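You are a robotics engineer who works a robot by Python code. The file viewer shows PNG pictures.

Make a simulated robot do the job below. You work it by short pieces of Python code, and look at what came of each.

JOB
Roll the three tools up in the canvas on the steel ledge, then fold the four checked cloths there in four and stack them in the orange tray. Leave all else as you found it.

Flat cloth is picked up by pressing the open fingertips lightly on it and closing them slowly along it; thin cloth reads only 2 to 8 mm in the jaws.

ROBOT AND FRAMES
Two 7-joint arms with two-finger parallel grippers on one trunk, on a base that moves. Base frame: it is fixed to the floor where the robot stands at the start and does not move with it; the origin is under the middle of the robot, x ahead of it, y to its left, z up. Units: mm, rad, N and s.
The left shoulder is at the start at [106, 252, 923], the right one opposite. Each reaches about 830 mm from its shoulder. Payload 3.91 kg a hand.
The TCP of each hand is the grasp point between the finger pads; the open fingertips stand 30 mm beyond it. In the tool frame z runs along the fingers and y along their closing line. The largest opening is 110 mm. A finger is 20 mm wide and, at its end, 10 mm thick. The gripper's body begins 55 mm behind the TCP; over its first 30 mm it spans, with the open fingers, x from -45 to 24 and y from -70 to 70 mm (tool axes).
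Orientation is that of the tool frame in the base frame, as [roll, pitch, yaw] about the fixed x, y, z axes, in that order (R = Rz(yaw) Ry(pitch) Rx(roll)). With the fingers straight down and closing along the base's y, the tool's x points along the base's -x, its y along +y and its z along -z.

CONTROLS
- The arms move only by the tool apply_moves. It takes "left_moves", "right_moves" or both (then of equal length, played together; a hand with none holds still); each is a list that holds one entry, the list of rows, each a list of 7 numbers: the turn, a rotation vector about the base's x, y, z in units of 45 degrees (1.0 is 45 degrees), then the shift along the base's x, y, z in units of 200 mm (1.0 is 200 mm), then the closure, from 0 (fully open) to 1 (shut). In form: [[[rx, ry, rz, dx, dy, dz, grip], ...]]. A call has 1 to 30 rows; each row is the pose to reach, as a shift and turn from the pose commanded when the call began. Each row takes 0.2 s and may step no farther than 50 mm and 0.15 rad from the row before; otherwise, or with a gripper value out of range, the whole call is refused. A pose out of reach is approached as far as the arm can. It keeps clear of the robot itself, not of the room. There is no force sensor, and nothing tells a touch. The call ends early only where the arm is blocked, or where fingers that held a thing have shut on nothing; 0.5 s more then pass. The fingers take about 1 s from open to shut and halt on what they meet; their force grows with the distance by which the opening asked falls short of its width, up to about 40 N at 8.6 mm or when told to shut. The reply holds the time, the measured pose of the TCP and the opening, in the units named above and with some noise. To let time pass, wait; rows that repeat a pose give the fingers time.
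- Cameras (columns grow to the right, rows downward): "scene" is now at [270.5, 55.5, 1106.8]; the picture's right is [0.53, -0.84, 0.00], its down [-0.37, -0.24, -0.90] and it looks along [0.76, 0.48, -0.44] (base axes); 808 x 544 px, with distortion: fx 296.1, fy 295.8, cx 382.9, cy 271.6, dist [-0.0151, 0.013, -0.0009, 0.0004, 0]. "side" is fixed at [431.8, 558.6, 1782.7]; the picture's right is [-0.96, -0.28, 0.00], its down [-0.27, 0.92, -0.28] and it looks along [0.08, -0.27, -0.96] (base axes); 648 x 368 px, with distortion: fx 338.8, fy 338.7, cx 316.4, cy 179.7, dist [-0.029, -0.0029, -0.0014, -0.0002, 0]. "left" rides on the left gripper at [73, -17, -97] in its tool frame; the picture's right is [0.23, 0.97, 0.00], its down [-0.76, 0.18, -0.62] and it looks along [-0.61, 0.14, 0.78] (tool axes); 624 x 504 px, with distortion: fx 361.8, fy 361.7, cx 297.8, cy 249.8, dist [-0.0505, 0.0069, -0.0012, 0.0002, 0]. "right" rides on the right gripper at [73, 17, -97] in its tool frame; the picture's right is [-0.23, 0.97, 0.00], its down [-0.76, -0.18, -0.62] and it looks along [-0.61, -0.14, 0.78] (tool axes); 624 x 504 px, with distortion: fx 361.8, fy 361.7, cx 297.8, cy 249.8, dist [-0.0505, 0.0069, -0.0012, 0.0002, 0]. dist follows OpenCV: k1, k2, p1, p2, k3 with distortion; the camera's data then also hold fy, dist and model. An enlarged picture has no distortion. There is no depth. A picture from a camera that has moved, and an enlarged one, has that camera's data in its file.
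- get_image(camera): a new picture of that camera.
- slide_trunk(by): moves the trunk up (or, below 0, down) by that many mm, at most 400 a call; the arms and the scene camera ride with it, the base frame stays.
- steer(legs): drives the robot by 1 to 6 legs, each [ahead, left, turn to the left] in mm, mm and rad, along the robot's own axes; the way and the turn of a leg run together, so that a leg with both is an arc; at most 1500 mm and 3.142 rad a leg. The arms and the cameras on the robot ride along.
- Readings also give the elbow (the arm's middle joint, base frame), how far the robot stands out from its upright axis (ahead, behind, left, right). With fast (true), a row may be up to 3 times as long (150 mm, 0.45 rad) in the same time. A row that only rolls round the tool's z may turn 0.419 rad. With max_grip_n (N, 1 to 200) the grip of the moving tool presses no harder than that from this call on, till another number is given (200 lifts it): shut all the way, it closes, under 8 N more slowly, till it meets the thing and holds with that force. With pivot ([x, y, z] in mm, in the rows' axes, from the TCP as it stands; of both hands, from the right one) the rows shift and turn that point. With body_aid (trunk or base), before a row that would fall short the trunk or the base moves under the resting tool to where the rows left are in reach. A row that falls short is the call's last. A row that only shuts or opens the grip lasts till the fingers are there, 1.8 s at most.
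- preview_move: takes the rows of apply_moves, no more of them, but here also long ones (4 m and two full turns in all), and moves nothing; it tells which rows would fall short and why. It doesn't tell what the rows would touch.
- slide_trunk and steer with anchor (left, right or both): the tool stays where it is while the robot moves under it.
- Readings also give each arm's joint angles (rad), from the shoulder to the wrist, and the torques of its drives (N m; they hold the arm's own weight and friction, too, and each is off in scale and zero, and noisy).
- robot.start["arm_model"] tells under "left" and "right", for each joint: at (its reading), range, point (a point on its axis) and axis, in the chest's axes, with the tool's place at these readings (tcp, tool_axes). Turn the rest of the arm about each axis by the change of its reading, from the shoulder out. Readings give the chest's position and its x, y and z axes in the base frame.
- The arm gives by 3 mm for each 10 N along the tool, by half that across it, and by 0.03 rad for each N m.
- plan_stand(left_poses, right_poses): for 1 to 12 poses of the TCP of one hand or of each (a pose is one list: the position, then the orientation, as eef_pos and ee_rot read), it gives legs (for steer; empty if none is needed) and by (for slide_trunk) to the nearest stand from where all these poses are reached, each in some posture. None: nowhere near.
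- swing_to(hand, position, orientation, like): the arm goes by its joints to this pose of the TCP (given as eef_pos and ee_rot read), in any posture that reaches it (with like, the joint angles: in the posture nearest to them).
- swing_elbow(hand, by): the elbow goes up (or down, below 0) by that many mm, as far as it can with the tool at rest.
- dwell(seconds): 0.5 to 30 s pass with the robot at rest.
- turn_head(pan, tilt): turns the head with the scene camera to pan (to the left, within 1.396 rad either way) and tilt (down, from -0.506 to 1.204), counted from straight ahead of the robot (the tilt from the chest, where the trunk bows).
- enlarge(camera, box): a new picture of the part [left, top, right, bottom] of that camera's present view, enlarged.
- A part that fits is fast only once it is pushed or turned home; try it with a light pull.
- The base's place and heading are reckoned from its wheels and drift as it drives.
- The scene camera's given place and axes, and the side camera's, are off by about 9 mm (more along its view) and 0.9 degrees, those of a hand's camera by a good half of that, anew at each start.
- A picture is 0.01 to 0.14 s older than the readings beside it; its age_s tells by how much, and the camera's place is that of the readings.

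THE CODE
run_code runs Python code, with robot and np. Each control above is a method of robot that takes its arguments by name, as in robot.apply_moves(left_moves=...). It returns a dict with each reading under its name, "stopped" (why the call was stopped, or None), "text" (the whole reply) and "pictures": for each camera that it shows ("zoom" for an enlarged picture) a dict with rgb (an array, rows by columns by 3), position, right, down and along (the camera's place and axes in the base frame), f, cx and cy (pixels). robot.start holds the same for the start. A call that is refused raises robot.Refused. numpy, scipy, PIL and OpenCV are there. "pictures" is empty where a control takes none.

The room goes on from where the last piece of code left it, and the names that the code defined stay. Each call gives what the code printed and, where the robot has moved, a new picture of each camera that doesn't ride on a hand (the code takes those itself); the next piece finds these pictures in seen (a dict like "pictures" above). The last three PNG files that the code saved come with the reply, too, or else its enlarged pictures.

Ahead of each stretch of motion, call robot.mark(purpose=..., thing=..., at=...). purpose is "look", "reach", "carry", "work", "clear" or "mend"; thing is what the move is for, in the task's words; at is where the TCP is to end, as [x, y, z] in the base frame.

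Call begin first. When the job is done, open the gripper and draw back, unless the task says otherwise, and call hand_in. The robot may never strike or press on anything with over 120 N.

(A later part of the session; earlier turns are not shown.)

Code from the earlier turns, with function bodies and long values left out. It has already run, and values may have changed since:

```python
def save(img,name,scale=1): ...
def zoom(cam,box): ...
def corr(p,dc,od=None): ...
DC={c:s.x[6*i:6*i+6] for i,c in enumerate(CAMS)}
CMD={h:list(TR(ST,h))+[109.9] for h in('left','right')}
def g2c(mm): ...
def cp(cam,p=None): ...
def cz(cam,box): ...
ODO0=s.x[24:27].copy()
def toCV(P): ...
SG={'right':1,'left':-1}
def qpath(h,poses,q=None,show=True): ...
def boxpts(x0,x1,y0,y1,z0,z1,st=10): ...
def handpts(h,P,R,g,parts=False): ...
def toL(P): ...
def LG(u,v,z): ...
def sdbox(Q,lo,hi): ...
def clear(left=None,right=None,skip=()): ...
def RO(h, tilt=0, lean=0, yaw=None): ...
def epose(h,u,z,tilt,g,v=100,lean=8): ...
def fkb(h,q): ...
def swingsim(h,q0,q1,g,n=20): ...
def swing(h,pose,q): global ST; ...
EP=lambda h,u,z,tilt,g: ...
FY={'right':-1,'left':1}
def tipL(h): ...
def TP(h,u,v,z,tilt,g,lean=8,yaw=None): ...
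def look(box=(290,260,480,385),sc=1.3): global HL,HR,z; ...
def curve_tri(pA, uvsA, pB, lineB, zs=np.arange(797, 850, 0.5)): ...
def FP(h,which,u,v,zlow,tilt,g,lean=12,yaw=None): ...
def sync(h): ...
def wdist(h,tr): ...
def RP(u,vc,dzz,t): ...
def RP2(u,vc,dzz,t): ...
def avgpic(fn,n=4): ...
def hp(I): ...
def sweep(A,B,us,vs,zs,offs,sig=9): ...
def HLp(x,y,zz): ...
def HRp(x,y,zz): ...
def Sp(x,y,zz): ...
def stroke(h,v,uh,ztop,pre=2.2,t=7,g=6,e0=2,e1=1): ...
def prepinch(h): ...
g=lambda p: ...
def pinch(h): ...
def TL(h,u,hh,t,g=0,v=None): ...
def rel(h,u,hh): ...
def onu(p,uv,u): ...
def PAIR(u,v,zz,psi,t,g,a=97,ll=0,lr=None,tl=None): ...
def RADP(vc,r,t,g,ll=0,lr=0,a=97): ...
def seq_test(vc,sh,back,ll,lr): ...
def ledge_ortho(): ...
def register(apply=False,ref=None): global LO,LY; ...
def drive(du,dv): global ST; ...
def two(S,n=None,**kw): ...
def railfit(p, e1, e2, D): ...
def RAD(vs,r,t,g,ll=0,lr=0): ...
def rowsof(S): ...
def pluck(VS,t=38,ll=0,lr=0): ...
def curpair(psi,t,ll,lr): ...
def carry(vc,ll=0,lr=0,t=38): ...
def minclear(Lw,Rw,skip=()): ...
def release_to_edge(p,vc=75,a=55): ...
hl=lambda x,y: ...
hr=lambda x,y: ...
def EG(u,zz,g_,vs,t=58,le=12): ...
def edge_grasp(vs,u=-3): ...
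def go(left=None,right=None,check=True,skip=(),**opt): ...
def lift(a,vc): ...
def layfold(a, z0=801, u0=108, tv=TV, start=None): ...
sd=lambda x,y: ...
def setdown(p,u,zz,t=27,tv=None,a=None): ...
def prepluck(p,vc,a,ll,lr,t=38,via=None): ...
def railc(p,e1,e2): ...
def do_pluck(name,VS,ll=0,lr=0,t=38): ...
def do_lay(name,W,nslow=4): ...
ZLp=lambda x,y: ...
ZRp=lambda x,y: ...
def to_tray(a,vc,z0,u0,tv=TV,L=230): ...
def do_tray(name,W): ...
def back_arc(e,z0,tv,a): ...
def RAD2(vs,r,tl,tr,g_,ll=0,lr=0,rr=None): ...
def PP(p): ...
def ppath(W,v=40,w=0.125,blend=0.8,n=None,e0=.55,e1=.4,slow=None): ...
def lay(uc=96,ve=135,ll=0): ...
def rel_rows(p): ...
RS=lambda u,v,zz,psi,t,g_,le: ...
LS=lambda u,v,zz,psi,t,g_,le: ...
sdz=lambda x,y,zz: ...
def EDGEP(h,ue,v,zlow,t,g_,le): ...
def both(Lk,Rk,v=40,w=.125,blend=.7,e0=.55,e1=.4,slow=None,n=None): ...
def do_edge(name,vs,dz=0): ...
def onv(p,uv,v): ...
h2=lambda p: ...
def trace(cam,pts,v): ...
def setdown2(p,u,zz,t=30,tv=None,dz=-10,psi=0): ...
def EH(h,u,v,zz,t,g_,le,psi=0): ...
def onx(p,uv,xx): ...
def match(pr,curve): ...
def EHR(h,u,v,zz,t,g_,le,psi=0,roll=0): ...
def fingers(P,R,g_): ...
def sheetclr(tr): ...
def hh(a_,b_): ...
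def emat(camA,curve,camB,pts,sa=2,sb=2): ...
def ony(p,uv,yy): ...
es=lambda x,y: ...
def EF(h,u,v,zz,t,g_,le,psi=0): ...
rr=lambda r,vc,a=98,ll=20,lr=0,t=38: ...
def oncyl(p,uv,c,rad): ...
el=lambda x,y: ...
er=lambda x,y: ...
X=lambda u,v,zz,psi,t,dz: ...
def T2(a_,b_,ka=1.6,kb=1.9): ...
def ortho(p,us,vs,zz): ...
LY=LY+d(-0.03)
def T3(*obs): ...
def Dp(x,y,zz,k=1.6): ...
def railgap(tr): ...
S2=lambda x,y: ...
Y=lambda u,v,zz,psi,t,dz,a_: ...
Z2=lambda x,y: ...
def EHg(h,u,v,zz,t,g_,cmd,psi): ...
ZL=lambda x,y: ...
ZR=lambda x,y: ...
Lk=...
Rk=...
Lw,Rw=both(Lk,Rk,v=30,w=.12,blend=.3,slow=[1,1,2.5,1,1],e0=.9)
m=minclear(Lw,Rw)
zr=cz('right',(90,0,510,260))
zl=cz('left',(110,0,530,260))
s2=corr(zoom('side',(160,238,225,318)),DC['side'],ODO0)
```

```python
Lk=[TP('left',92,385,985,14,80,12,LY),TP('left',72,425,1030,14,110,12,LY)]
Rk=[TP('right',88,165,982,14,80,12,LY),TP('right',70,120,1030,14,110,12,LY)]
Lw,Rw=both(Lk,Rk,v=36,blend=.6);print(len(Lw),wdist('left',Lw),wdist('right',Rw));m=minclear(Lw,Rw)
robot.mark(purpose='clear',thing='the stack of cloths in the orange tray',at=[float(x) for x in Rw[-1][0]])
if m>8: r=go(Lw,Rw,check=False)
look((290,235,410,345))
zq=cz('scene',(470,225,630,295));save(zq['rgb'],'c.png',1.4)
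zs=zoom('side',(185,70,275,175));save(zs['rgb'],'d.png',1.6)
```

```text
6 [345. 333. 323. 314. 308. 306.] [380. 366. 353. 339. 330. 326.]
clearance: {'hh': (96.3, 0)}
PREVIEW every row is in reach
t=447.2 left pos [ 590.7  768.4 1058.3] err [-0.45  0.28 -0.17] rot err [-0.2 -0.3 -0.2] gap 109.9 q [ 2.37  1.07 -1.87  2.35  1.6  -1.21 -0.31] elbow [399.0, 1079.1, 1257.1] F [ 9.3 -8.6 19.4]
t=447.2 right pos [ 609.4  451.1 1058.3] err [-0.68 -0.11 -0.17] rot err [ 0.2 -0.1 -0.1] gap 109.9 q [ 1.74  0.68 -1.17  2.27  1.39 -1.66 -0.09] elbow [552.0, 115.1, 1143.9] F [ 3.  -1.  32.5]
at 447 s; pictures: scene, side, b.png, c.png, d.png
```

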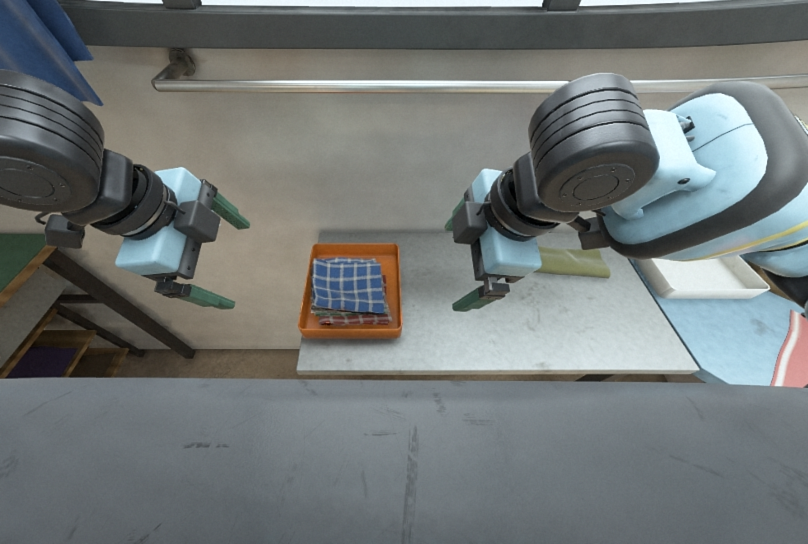

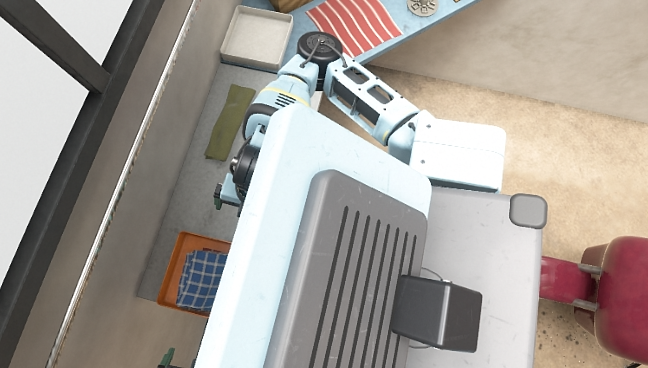

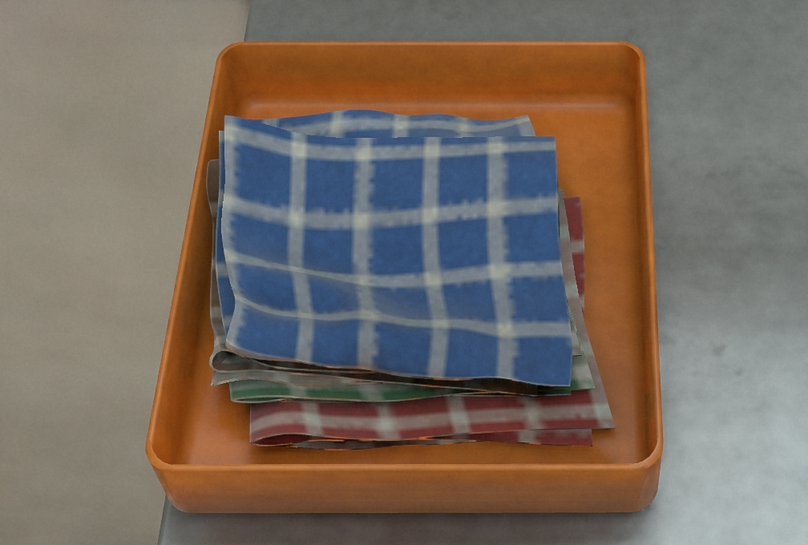

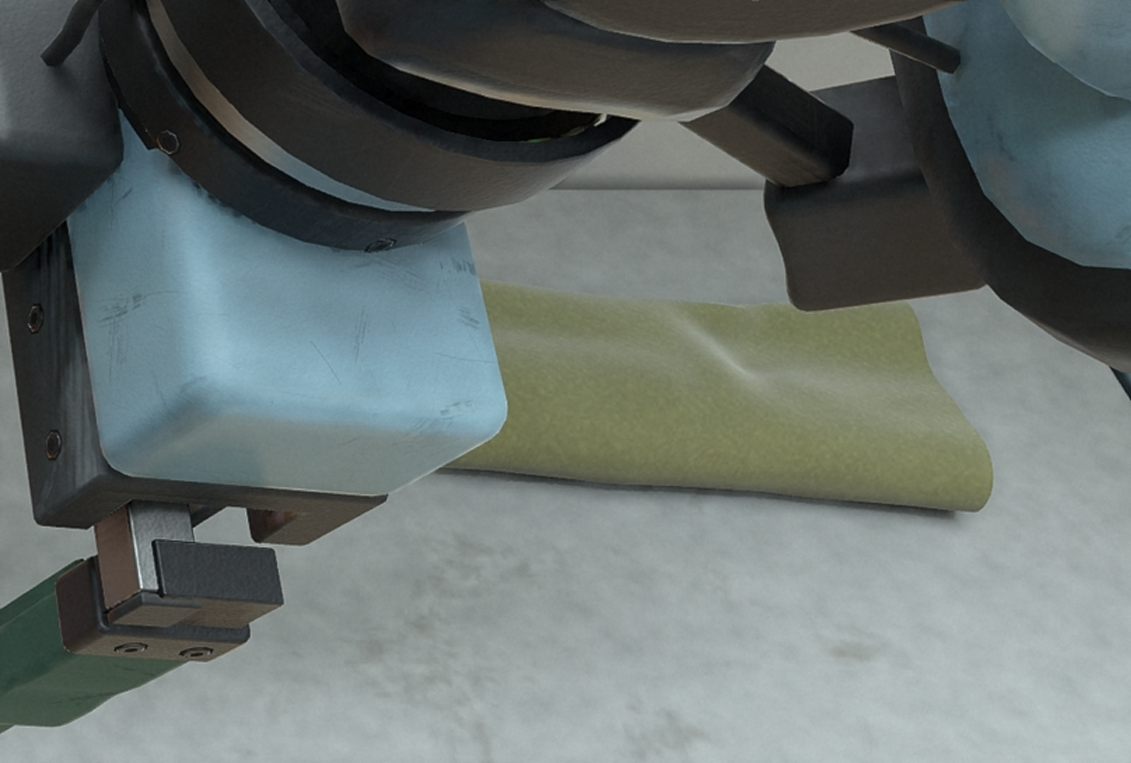

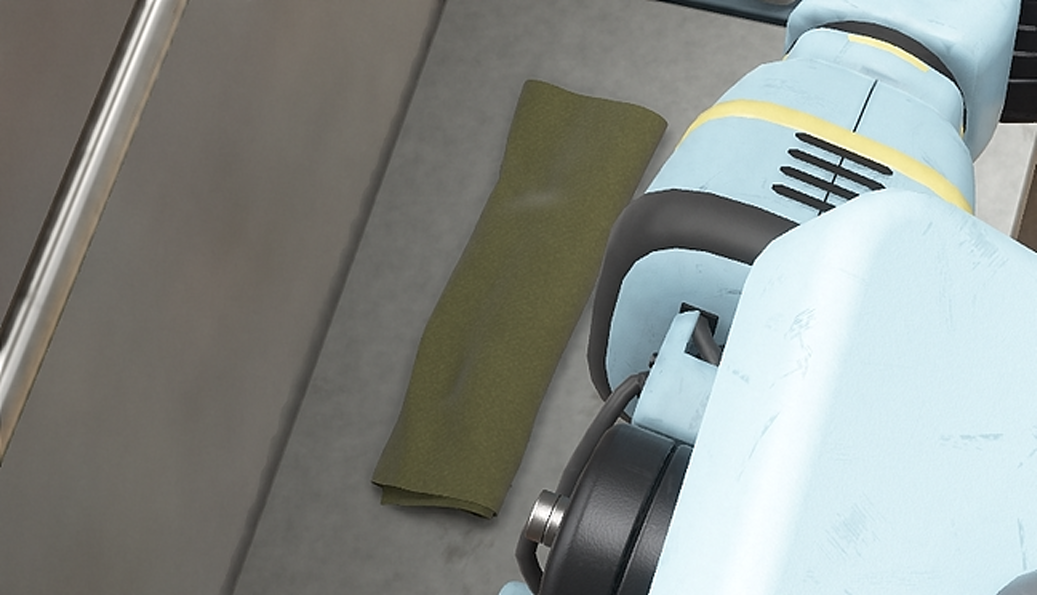

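```python
now=robot.get_image(camera='side')['pictures']['side']['rgb'];st0=robot.start['pictures']['side']['rgb']
save(np.vstack([st0[:,100:500],now[:,100:500]]),'a.png',1.9)
HL=cp('left');HR=cp('right');save(np.hstack([HL['rgb'],HR['rgb']]),'b.png',1.3)
```

```text
at 447 s; pictures: a.png, b.png
```

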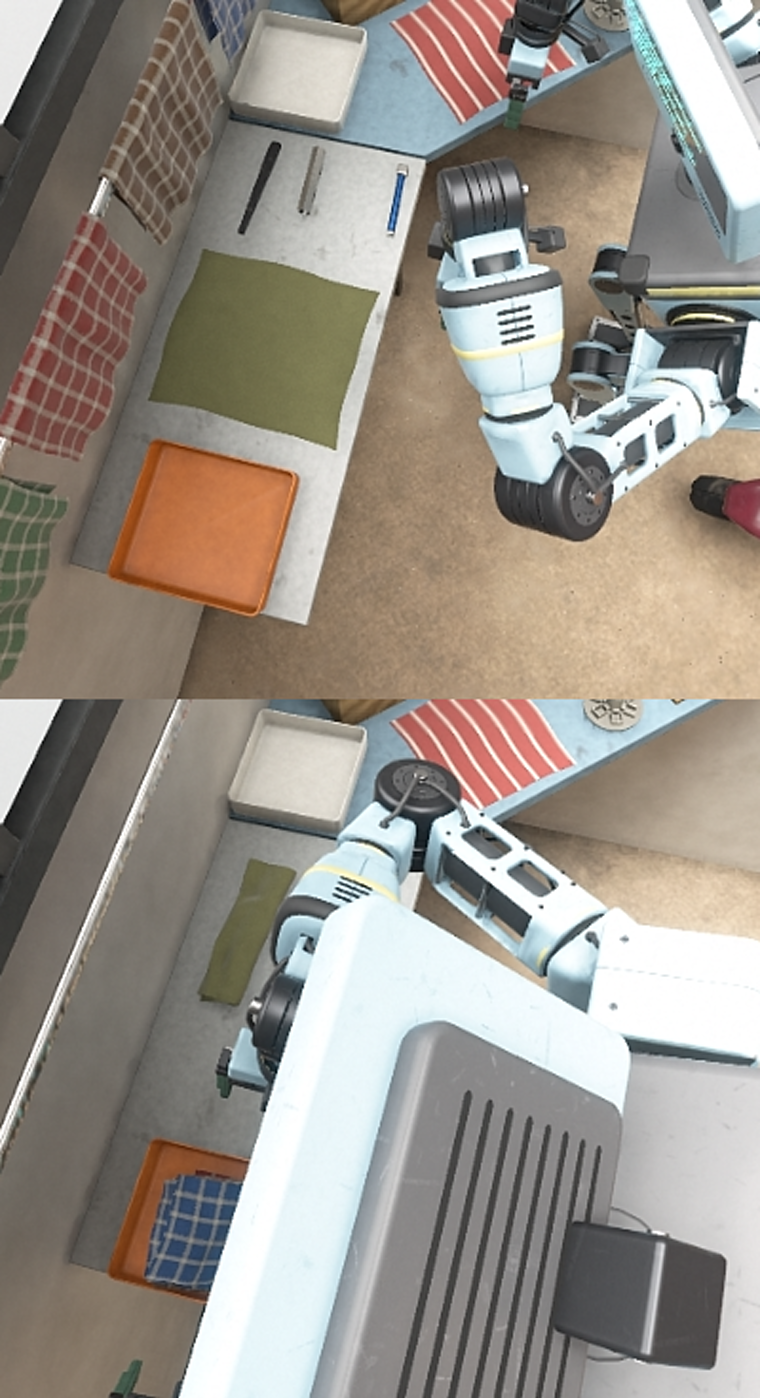

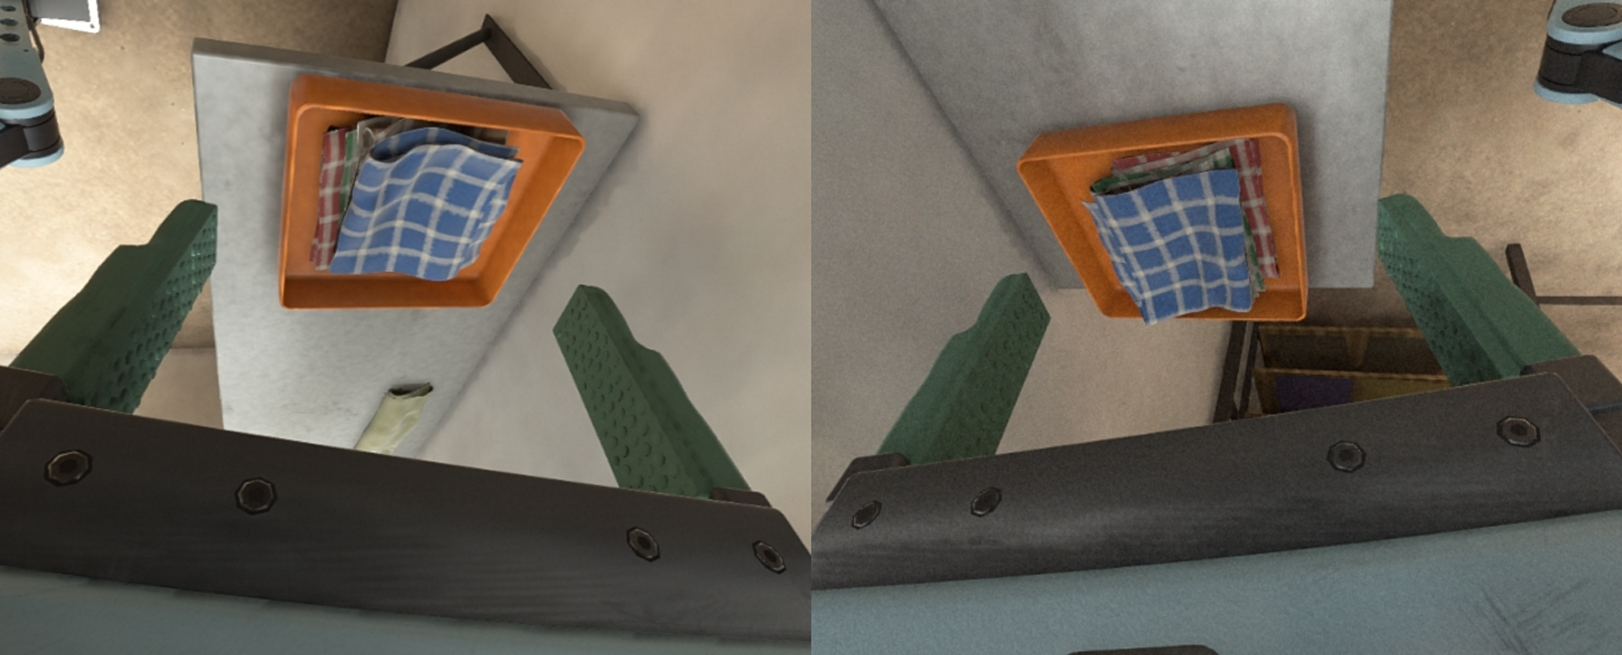

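Request:
hand_in()

```text
Handed in.
```

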